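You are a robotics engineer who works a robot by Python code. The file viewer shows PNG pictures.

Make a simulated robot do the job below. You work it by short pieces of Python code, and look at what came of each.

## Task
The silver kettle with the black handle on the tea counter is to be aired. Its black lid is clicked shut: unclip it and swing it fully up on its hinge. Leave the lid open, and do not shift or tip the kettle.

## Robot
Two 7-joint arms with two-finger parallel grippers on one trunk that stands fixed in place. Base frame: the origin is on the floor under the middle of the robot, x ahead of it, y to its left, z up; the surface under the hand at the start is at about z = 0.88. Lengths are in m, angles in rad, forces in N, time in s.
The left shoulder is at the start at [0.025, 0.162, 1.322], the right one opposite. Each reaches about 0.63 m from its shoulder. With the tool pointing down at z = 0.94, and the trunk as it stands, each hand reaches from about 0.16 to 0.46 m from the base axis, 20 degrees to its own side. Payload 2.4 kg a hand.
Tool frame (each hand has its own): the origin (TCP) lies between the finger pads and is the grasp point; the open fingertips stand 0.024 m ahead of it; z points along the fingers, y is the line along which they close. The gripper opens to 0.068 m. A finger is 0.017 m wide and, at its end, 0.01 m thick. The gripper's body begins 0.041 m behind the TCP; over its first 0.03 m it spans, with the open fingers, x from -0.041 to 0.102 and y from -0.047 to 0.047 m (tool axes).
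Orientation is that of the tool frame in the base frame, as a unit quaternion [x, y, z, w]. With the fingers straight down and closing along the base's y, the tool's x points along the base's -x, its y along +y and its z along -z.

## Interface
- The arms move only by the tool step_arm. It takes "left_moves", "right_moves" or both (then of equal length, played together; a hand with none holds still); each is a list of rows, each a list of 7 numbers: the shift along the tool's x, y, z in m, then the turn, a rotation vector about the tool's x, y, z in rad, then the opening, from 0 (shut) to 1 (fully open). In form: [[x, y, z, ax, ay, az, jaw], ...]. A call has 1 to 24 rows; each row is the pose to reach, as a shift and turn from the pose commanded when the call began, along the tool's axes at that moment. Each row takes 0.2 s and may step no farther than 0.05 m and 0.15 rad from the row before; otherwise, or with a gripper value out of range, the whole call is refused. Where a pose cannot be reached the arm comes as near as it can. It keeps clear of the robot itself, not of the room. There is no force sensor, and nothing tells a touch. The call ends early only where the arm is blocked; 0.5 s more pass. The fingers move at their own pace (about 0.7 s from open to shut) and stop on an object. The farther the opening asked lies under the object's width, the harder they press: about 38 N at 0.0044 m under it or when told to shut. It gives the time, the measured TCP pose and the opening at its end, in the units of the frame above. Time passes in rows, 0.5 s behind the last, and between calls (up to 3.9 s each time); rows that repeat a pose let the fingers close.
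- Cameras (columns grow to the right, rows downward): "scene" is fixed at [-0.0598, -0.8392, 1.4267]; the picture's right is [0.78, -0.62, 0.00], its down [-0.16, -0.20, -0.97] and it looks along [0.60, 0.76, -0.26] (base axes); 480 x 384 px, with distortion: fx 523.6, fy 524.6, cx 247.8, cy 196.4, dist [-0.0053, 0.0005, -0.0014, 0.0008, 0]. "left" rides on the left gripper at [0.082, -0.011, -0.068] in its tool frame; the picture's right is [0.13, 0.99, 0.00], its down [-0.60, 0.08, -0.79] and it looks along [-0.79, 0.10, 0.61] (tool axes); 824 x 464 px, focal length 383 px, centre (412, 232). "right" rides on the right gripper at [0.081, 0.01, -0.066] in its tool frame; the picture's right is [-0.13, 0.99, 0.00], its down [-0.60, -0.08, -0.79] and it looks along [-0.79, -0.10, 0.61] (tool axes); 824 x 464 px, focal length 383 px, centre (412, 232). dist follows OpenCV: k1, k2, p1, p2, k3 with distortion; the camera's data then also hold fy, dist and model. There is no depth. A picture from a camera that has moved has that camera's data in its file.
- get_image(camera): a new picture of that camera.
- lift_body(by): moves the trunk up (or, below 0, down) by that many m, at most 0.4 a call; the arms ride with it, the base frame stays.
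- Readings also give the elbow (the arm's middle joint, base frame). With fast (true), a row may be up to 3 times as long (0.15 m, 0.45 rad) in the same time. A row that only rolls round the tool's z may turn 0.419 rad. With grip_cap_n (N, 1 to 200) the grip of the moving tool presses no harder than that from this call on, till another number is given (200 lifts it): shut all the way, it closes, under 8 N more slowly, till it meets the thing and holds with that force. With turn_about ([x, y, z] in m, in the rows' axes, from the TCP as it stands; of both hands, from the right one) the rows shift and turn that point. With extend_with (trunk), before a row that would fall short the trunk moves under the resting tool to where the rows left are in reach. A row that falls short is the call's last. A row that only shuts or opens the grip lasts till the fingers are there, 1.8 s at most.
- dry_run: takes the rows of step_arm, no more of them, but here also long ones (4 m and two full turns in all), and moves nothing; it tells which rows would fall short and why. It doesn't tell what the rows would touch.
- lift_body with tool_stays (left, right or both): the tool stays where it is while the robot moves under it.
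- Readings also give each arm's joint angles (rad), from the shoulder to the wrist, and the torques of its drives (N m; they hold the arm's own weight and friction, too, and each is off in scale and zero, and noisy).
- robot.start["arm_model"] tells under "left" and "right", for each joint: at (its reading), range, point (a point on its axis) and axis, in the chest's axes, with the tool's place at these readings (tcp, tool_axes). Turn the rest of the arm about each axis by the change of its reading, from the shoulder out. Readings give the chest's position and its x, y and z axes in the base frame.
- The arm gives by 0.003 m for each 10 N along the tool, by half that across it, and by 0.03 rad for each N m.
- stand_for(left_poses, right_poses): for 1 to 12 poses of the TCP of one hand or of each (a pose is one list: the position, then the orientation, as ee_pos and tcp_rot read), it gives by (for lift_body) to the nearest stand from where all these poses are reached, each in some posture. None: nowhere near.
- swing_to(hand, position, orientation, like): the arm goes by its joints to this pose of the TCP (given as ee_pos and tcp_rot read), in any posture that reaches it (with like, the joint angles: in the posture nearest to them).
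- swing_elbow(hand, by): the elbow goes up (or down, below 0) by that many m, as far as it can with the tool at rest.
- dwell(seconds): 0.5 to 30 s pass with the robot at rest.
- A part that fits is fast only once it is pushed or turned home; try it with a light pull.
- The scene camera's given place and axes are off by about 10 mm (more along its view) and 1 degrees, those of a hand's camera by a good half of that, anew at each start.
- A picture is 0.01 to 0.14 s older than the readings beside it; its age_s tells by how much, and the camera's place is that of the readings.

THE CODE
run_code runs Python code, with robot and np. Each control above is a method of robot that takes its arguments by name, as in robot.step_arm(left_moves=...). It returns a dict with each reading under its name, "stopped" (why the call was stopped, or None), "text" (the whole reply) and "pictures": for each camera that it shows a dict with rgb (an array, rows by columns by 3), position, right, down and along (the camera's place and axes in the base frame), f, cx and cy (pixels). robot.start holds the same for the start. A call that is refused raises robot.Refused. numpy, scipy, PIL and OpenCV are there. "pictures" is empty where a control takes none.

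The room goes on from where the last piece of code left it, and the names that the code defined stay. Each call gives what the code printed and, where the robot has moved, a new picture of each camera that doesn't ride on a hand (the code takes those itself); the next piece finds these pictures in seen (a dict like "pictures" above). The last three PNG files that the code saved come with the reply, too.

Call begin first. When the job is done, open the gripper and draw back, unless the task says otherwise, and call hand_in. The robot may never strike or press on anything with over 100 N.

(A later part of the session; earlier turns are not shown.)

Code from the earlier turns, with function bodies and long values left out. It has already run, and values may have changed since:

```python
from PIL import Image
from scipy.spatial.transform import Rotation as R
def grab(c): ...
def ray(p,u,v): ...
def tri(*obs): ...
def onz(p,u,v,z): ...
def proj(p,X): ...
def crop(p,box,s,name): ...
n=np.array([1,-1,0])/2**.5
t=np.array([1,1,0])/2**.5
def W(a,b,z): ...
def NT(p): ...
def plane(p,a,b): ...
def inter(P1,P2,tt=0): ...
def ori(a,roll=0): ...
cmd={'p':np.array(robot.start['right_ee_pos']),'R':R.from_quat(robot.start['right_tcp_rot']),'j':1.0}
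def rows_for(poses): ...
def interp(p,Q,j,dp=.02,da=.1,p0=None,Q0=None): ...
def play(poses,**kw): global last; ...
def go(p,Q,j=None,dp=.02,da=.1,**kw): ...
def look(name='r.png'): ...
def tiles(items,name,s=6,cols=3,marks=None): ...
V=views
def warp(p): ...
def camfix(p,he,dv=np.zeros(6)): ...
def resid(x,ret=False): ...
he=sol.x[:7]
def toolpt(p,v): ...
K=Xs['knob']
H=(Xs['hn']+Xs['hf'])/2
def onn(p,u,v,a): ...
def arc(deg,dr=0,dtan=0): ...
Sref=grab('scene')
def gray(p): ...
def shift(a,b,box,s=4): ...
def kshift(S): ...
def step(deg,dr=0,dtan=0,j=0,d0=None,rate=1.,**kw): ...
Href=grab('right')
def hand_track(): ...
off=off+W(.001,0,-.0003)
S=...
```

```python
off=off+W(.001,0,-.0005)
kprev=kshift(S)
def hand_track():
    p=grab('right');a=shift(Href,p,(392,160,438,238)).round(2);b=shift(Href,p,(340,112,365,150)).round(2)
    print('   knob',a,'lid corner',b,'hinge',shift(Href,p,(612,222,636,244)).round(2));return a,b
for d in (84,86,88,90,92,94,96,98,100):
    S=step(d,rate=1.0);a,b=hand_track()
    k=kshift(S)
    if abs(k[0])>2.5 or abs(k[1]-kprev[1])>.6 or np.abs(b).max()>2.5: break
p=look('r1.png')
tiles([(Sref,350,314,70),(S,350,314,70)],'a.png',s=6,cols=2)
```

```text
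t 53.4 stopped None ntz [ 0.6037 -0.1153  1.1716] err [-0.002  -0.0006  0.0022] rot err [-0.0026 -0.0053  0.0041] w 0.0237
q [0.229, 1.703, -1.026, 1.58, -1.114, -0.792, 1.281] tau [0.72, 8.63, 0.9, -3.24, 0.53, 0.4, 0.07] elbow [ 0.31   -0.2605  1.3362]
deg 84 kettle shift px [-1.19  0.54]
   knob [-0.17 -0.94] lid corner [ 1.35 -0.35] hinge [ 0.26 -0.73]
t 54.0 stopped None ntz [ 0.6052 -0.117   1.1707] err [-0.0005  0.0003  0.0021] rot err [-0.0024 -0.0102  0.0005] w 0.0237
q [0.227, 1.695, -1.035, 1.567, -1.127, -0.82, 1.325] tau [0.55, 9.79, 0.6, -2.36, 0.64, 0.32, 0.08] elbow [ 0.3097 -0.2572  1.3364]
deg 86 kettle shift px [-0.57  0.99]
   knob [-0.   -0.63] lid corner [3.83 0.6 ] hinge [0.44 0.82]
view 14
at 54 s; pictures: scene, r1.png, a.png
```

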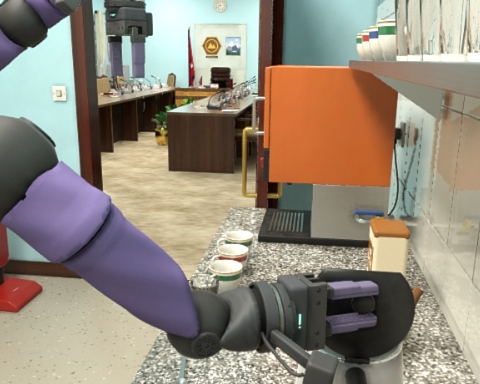

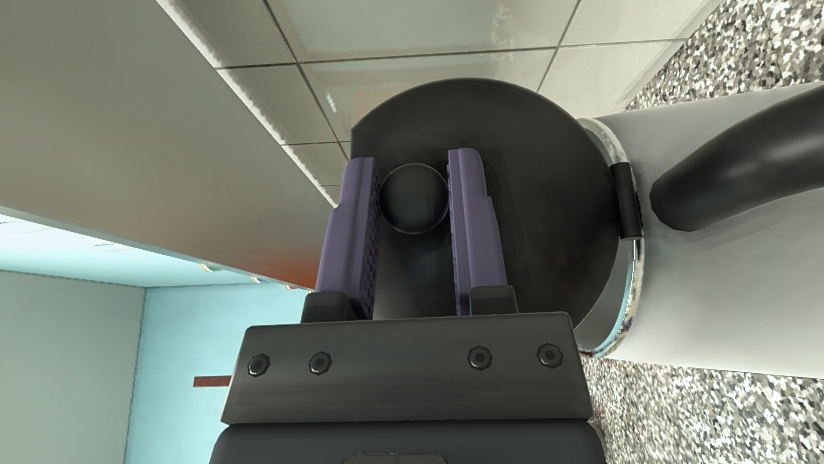

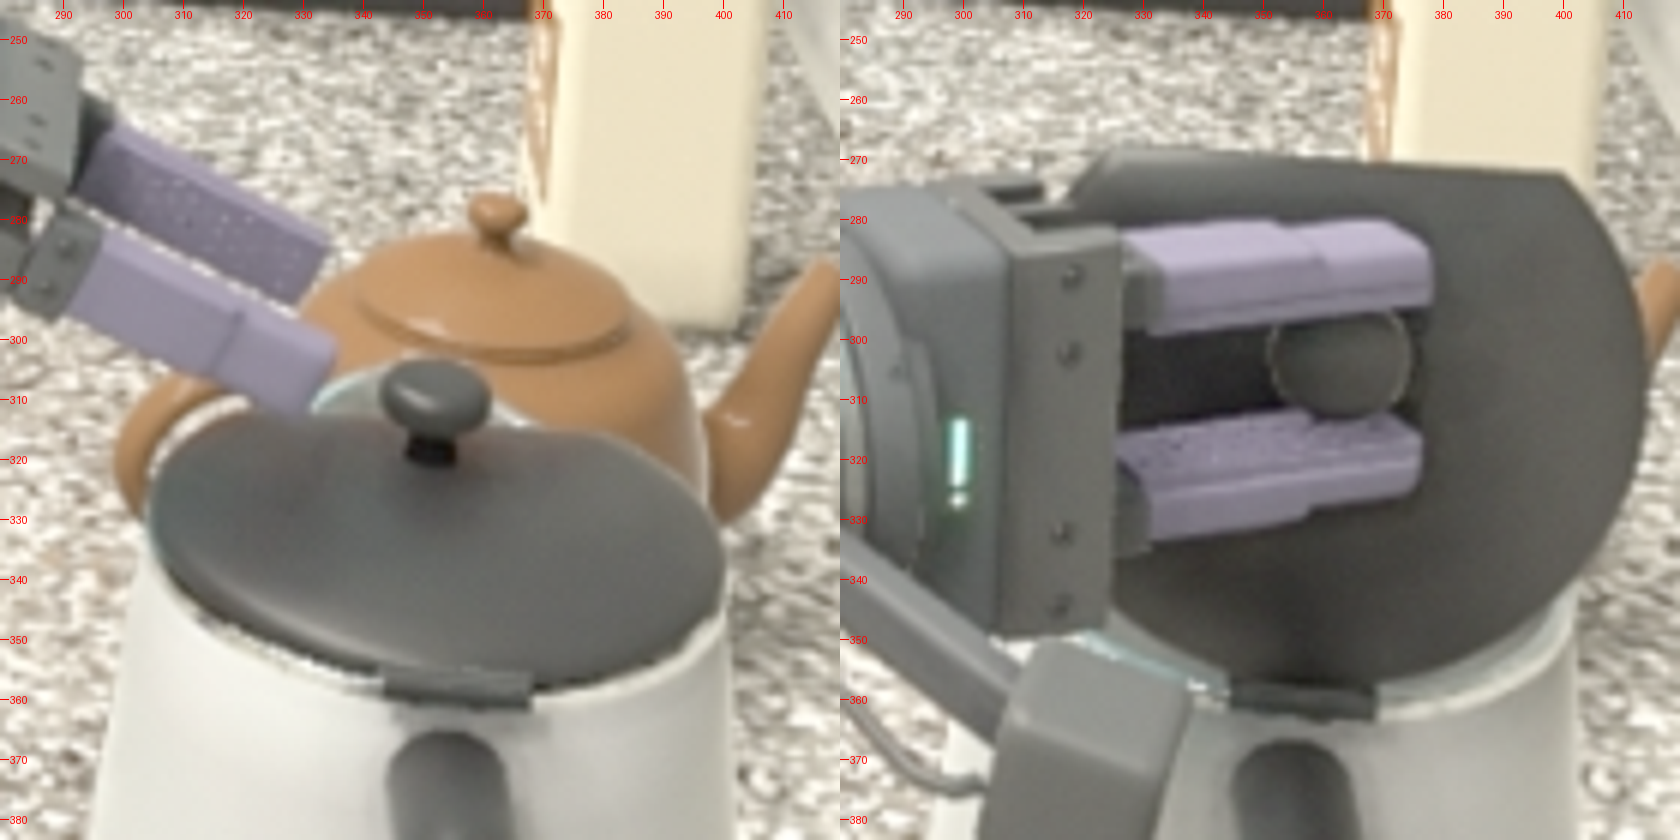

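```python
for d in (84,82.5):
    S=step(d,rate=.7);a,b=hand_track()
p=look('r1.png')
tiles([(Sref,350,314,70),(S,350,314,70)],'a.png',s=6,cols=2)
```

```text
t 54.9 stopped None ntz [ 0.6043 -0.1162  1.1709] err [-0.0014 -0.0016  0.0015] rot err [ 0.0018 -0.0047  0.0021] w 0.0237
q [0.229, 1.7, -1.026, 1.576, -1.117, -0.792, 1.288] tau [1.44, 9.74, 1.16, -2.83, 0.6, 0.27, 0.01] elbow [ 0.3105 -0.2573  1.3374]
deg 84 kettle shift px [-0.86  0.7 ]
   knob [-0.07 -0.51] lid corner [2.   0.43] hinge [0.28 0.16]
t 55.7 stopped None ntz [ 0.6031 -0.1148  1.1723] err [-0.0027 -0.0021  0.0024] rot err [ 0.0059 -0.0083 -0.0019] w 0.0237
q [0.23, 1.702, -1.019, 1.59, -1.093, -0.784, 1.237] tau [1.6, 7.93, 1.2, -1.82, 0.42, 0.59, 0.02] elbow [ 0.3112 -0.2596  1.3371]
deg 82.5 kettle shift px [-1.43  0.46]
   knob [-0.   -0.22] lid corner [1.   0.98] hinge [0.11 0.48]
view 15
at 56 s; pictures: scene, r1.png, a.png
```

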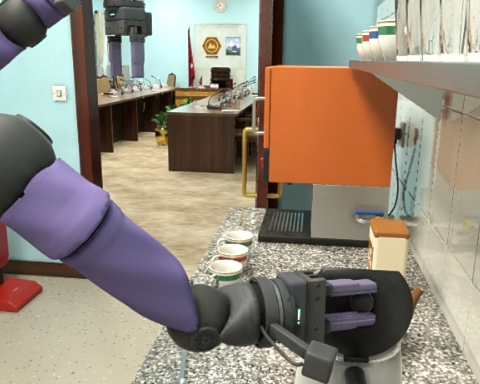

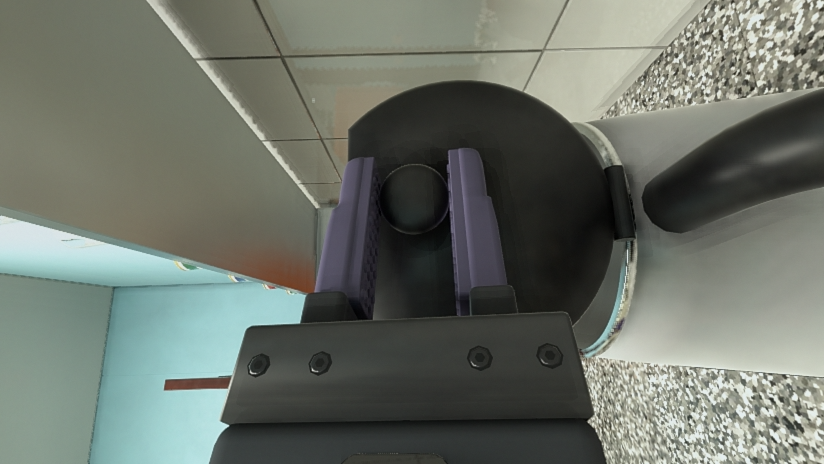

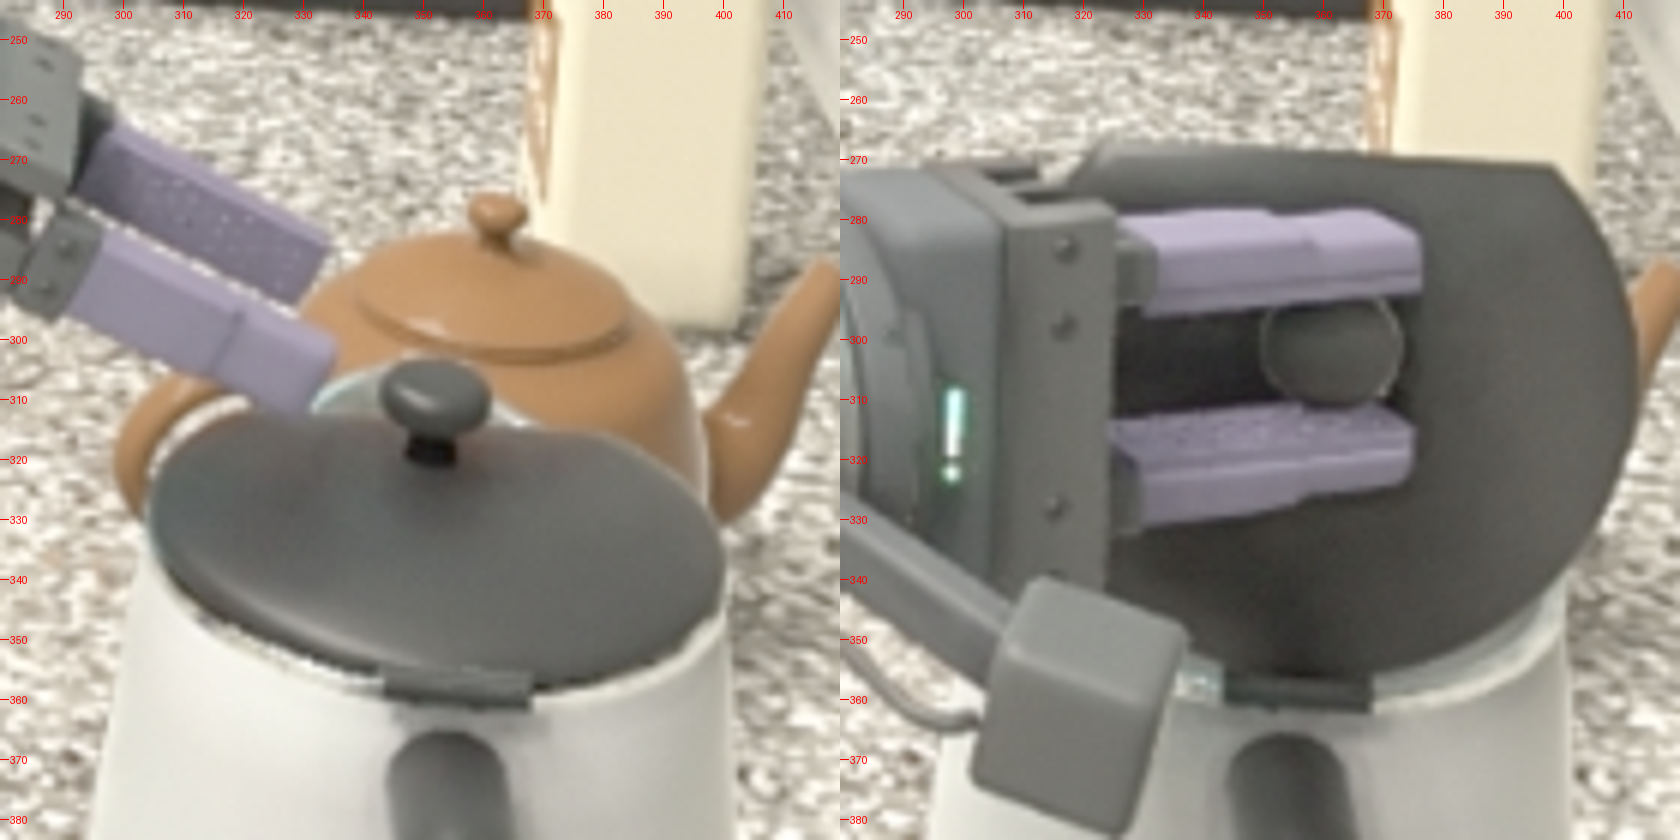

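```python
Sb=S
S=step(82.5,j=.45)
S=step(82.5,j=.58)
robot.dwell(seconds=2)
S=grab('scene');print('kettle',kshift(S),'lid corner in scene',shift(Sb,S,(385,264,412,290)))
p=look('r1.png')
tiles([(Sb,350,314,70),(S,350,314,70)],'a.png',s=6,cols=2)
```

```text
t 57.3 stopped None ntz [ 0.6067 -0.1121  1.1696] err [ 0.001   0.0005 -0.0003] rot err [ 0.0013 -0.0017 -0.0024] w 0.0306
q [0.232, 1.705, -1.016, 1.6, -1.079, -0.777, 1.223] tau [3.84, 10.73, 2.8, -2.09, -0.02, -0.97, 0.04] elbow [ 0.3112 -0.2596  1.3371]
deg 82.5 kettle shift px [-1.47  0.36]
t 57.9 stopped None ntz [ 0.6054 -0.1126  1.1707] err [-0.0004  0.      0.0008] rot err [ 0.0032  0.0009 -0.0014] w 0.0397
q [0.232, 1.71, -1.018, 1.606, -1.075, -0.778, 1.223] tau [3.53, 10.23, 2.94, -2.13, -0.12, -0.98, 0.07] elbow [ 0.3079 -0.2594  1.3366]
deg 82.5 kettle shift px [-1.45  0.38]
kettle [-1.46  0.36] lid corner in scene [ 0.     -0.1371]
view 16
at 60 s; pictures: scene, r1.png, a.png
```

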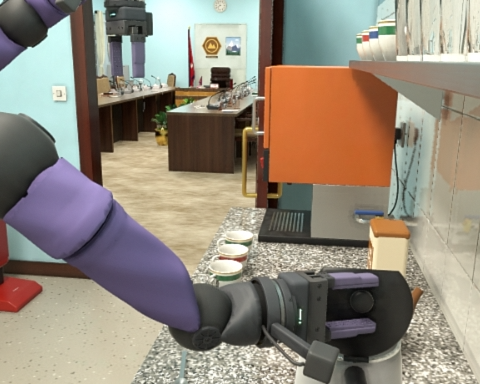

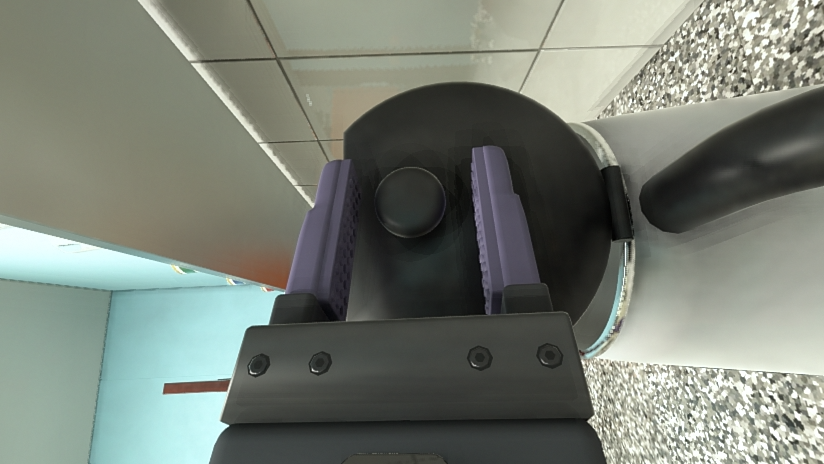

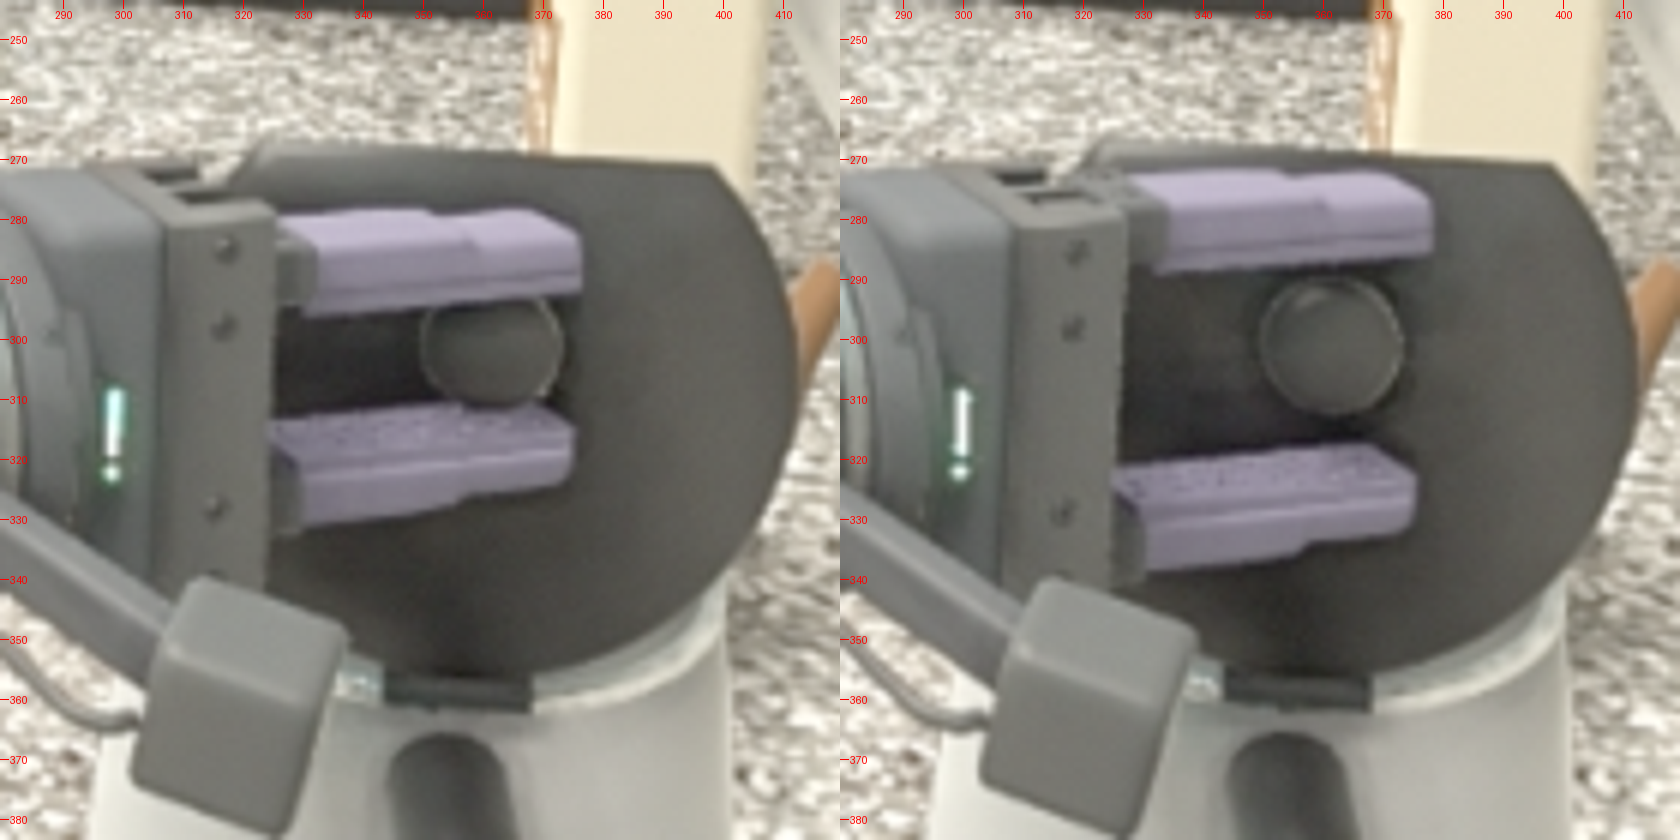

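```python
Sopen=S
zz=cmd['R'].apply([0,0,1.])
r=go(cmd['p']-zz*.04,cmd['R'],.58,dp=.007)
r=go(cmd['p']-zz*.05+W(-.03,0,.01),cmd['R'],1,dp=.015)
r=go(W(.45,-.06,1.19),ori(-5),1,dp=.015,da=.1)
p=look('r1.png');S=grab('scene')
print('kettle',kshift(S),'lid',shift(Sopen,S,(385,264,412,290)))
tiles([(Sref,350,314,70),(S,350,314,70)],'a.png',s=6,cols=2)
```

```text
t 61.5 stopped None ntz [ 0.5695 -0.13    1.1726] err [ 0.     -0.0005  0.0005] rot err [ 0.0034  0.0023 -0.0007] w 0.0397
q [0.19, 1.838, -1.152, 1.78, -1.056, -0.967, 1.262] tau [2.44, 10.28, 2.38, -2.18, -0.16, -1.08, 0.03] elbow [ 0.3    -0.2613  1.3656]
t 63.2 stopped None ntz [ 0.4944 -0.1493  1.1854] err [0.0002 0.001  0.0005] rot err [ 0.0037 -0.0036 -0.0014] w 0.0676
q [0.164, 2.028, -1.395, 2.114, -1.093, -1.285, 1.257] tau [1.7, 9.21, 1.78, -1.27, -0.14, -1.09, 0.04] elbow [ 0.2864 -0.2603  1.405 ]
t 66.8 stopped None ntz [ 0.4484 -0.0597  1.1902] err [-0.0016  0.0003  0.0002] rot err [-0.0022  0.0005 -0.0038] w 0.0676
q [0.098, 1.489, -0.904, 2.426, -0.696, -1.869, -1.147] tau [2.52, 7.71, 2.26, 2.14, -0.59, -0.4, 0.09] elbow [ 0.315  -0.2502  1.2865]
view 17
kettle [-0.04  0.37] lid [ 0.0157 -0.0098]
at 67 s; pictures: scene, r1.png, a.png
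```

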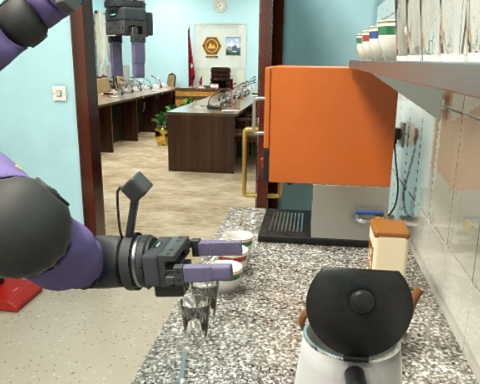

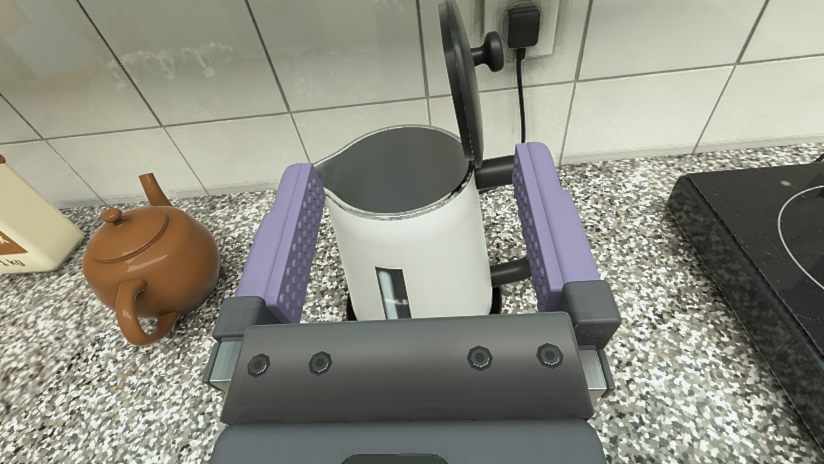

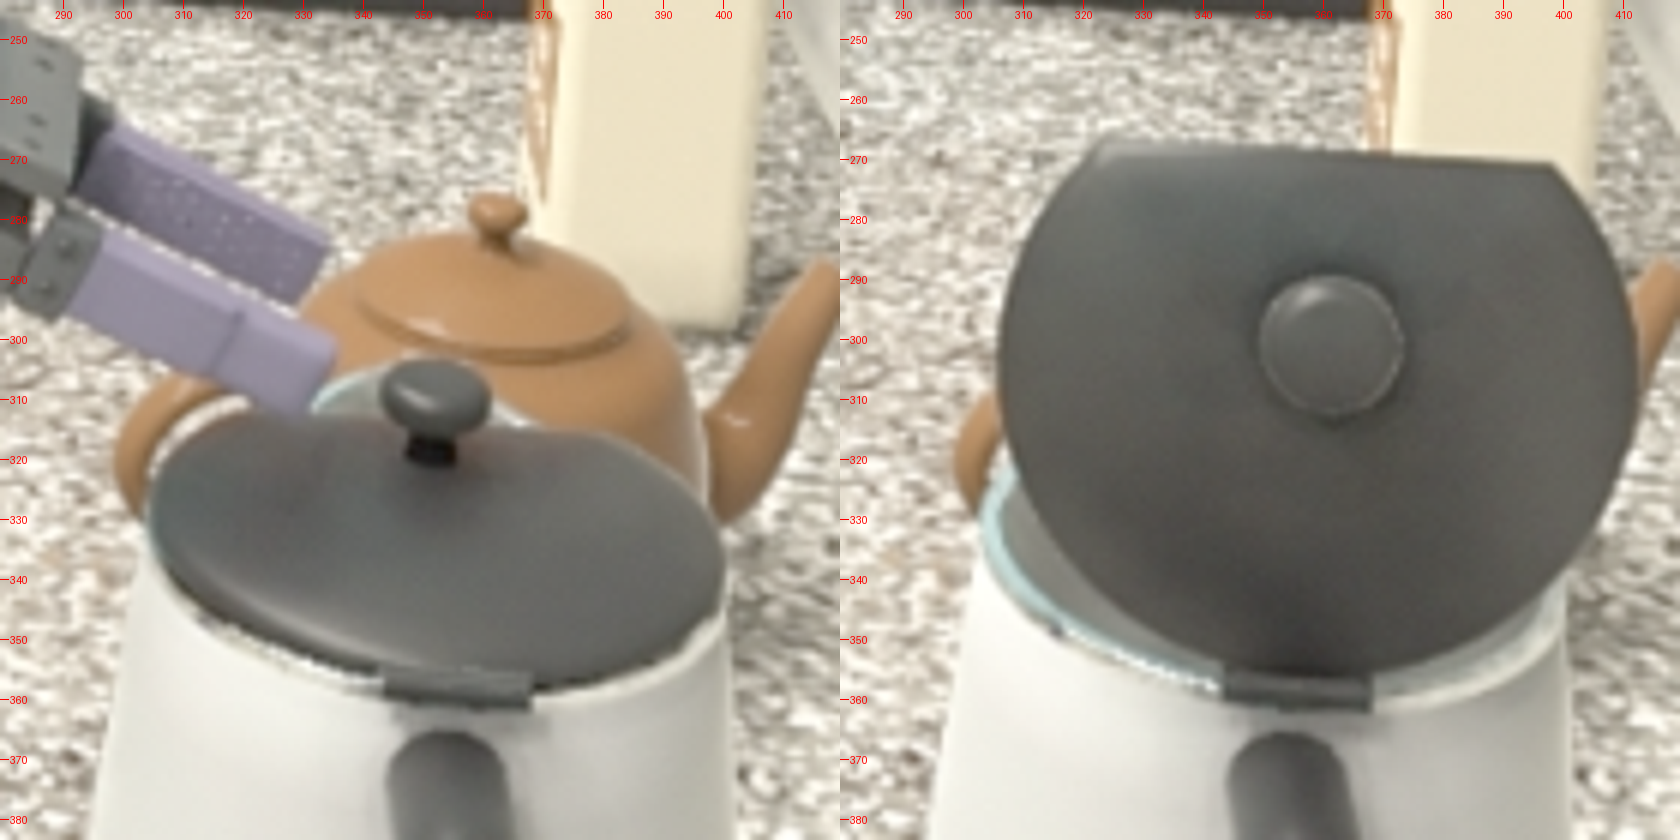

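```python
c=camfix(p,he);Kn=onn(c,493.5,51,K@n)
ang=lambda X:np.degrees(np.arctan2((X-H)[2],(X-H)@t))
print('lid angle',ang(Kn)-ang(K),'radius',np.linalg.norm(Kn-H))
r=go(W(.50,-.03,1.22),ori(20),1,dp=.015)
p=look('r1.png')
Image.fromarray(np.hstack([V[1]['rgb'][:330,280:640],p['rgb'][:330,280:640]])).resize((1440,660),Image.LANCZOS).save('a.png')
r=go(W(.43,-.06,1.27),ori(25),1,dp=.015)
robot.dwell(seconds=15)
S=grab('scene');print('kettle',kshift(S),'lid',shift(Sopen,S,(385,264,412,290)))
```

```text
lid angle 83.41623628655552 radius 0.07769336407117403
t 68.3 stopped None ntz [ 0.4996 -0.0293  1.2201] err [-0.0004  0.0007  0.0001] rot err [ 0.0012  0.0011 -0.0078] w 0.0676
q [0.389, 1.571, -0.602, 2.375, 0.18, -1.55, -1.403] tau [3.94, 7.85, 2.89, 0.55, -0.68, -0.15, 0.12] elbow [ 0.321  -0.2488  1.3209]
view 18
t 69.3 stopped None ntz [ 0.4726 -0.0403  1.2399] err [ 0.0426  0.0197 -0.0301] rot err [ 0.0005 -0.0587 -0.0009] w 0.0676
q [0.422, 1.726, -0.593, 2.524, 0.318, -1.583, -1.325] tau [3.04, 6.33, 2.93, -0.54, -0.6, -0.39, 0.04] elbow [ 0.3091 -0.2562  1.3533]
kettle [-0.04  0.36] lid [0.0208 0.0051]
at 84 s; pictures: scene, r1.png, a.png
```

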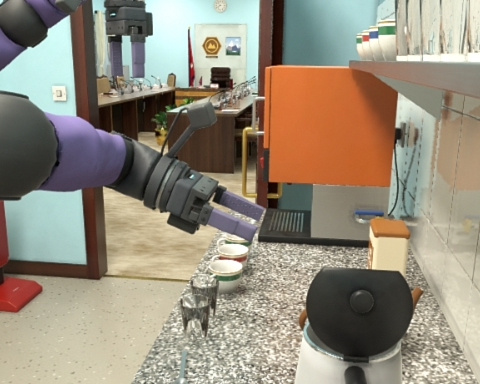

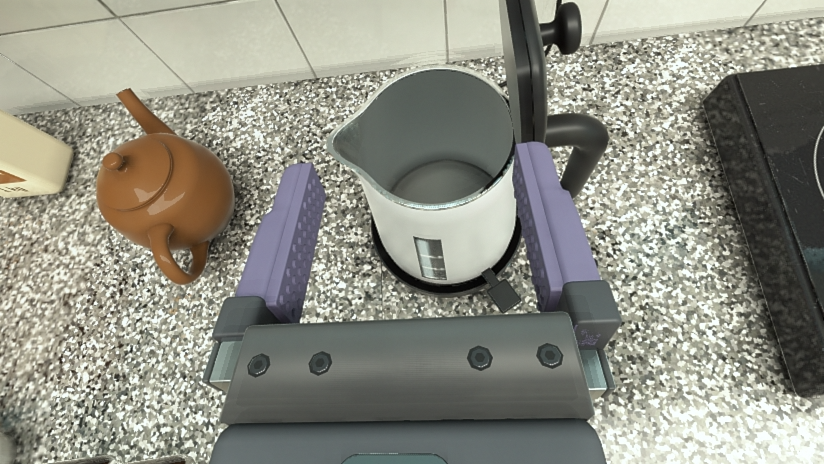

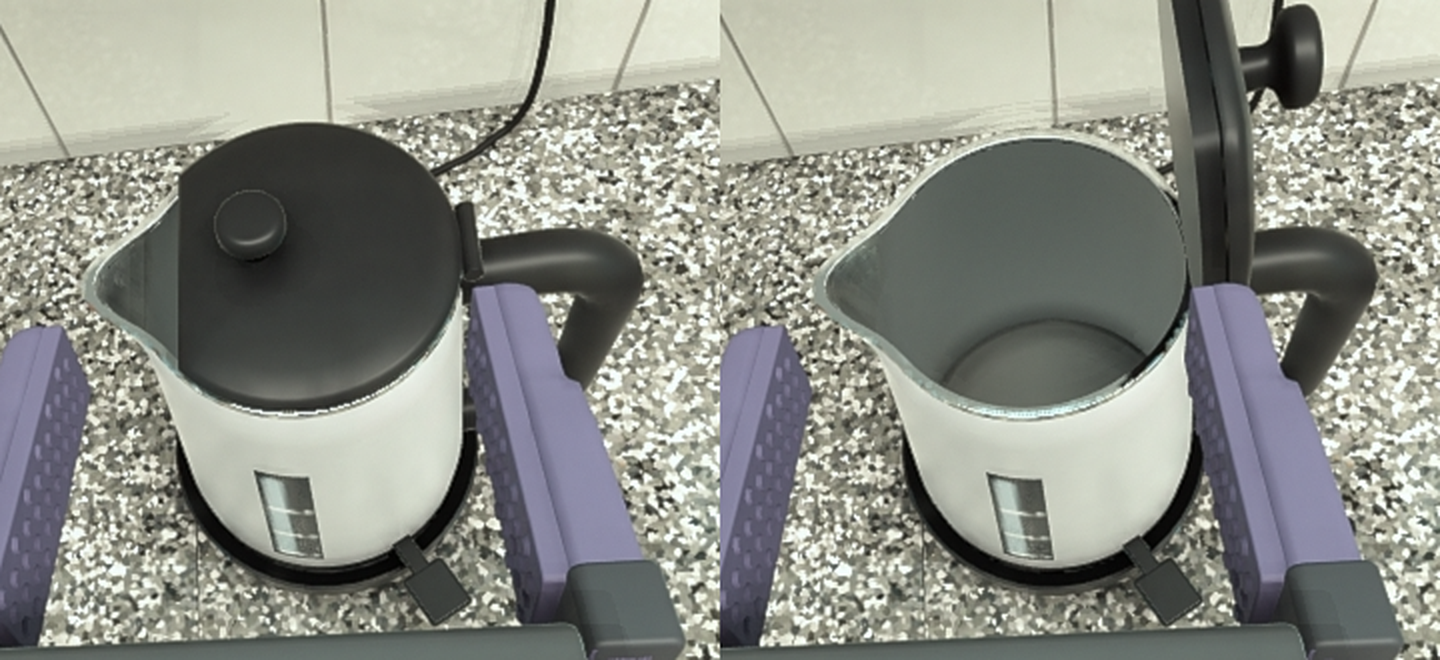

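```python
r=robot.dwell(seconds=.5)
cmd['p']=np.array(r['right_ee_pos']);cmd['R']=R.from_quat(r['right_tcp_rot'])
ps=interp(W(.48,-.06,1.25),ori(50),1,.015,.08)
ps+=interp(W(.45,-.06,1.31),ori(72),1,.015,.08,ps[-1][0],ps[-1][1])
d=robot.dry_run(right_moves=rows_for(ps))['text'];print(d)
if 'every row' in d: r=play(ps)
S=grab('scene');print('kettle',kshift(S),'lid',shift(Sopen,S,(385,264,412,290)))
```

```text
every row is in reach
t 87.7 stopped None ntz [ 0.4501 -0.0604  1.3108] err [ 0.0001 -0.0004  0.0008] rot err [ 0.0032  0.0044 -0.0055] w 0.0676
q [0.236, 1.873, 0.195, 1.95, 1.716, -1.71, -1.976] tau [3.99, 8.25, 2.96, -1.88, -0.2, 0.12, 0.08] elbow [ 0.3002 -0.2511  1.401 ]
kettle [-0.07  0.37] lid [ 0.0126 -0.0181]
at 88 s; pictures: scene
```

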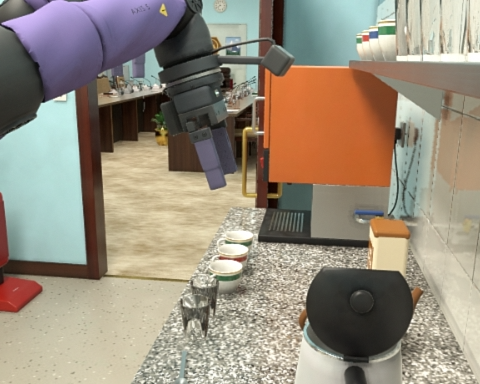

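Request:
hand_in()

```text
Handed in.
```

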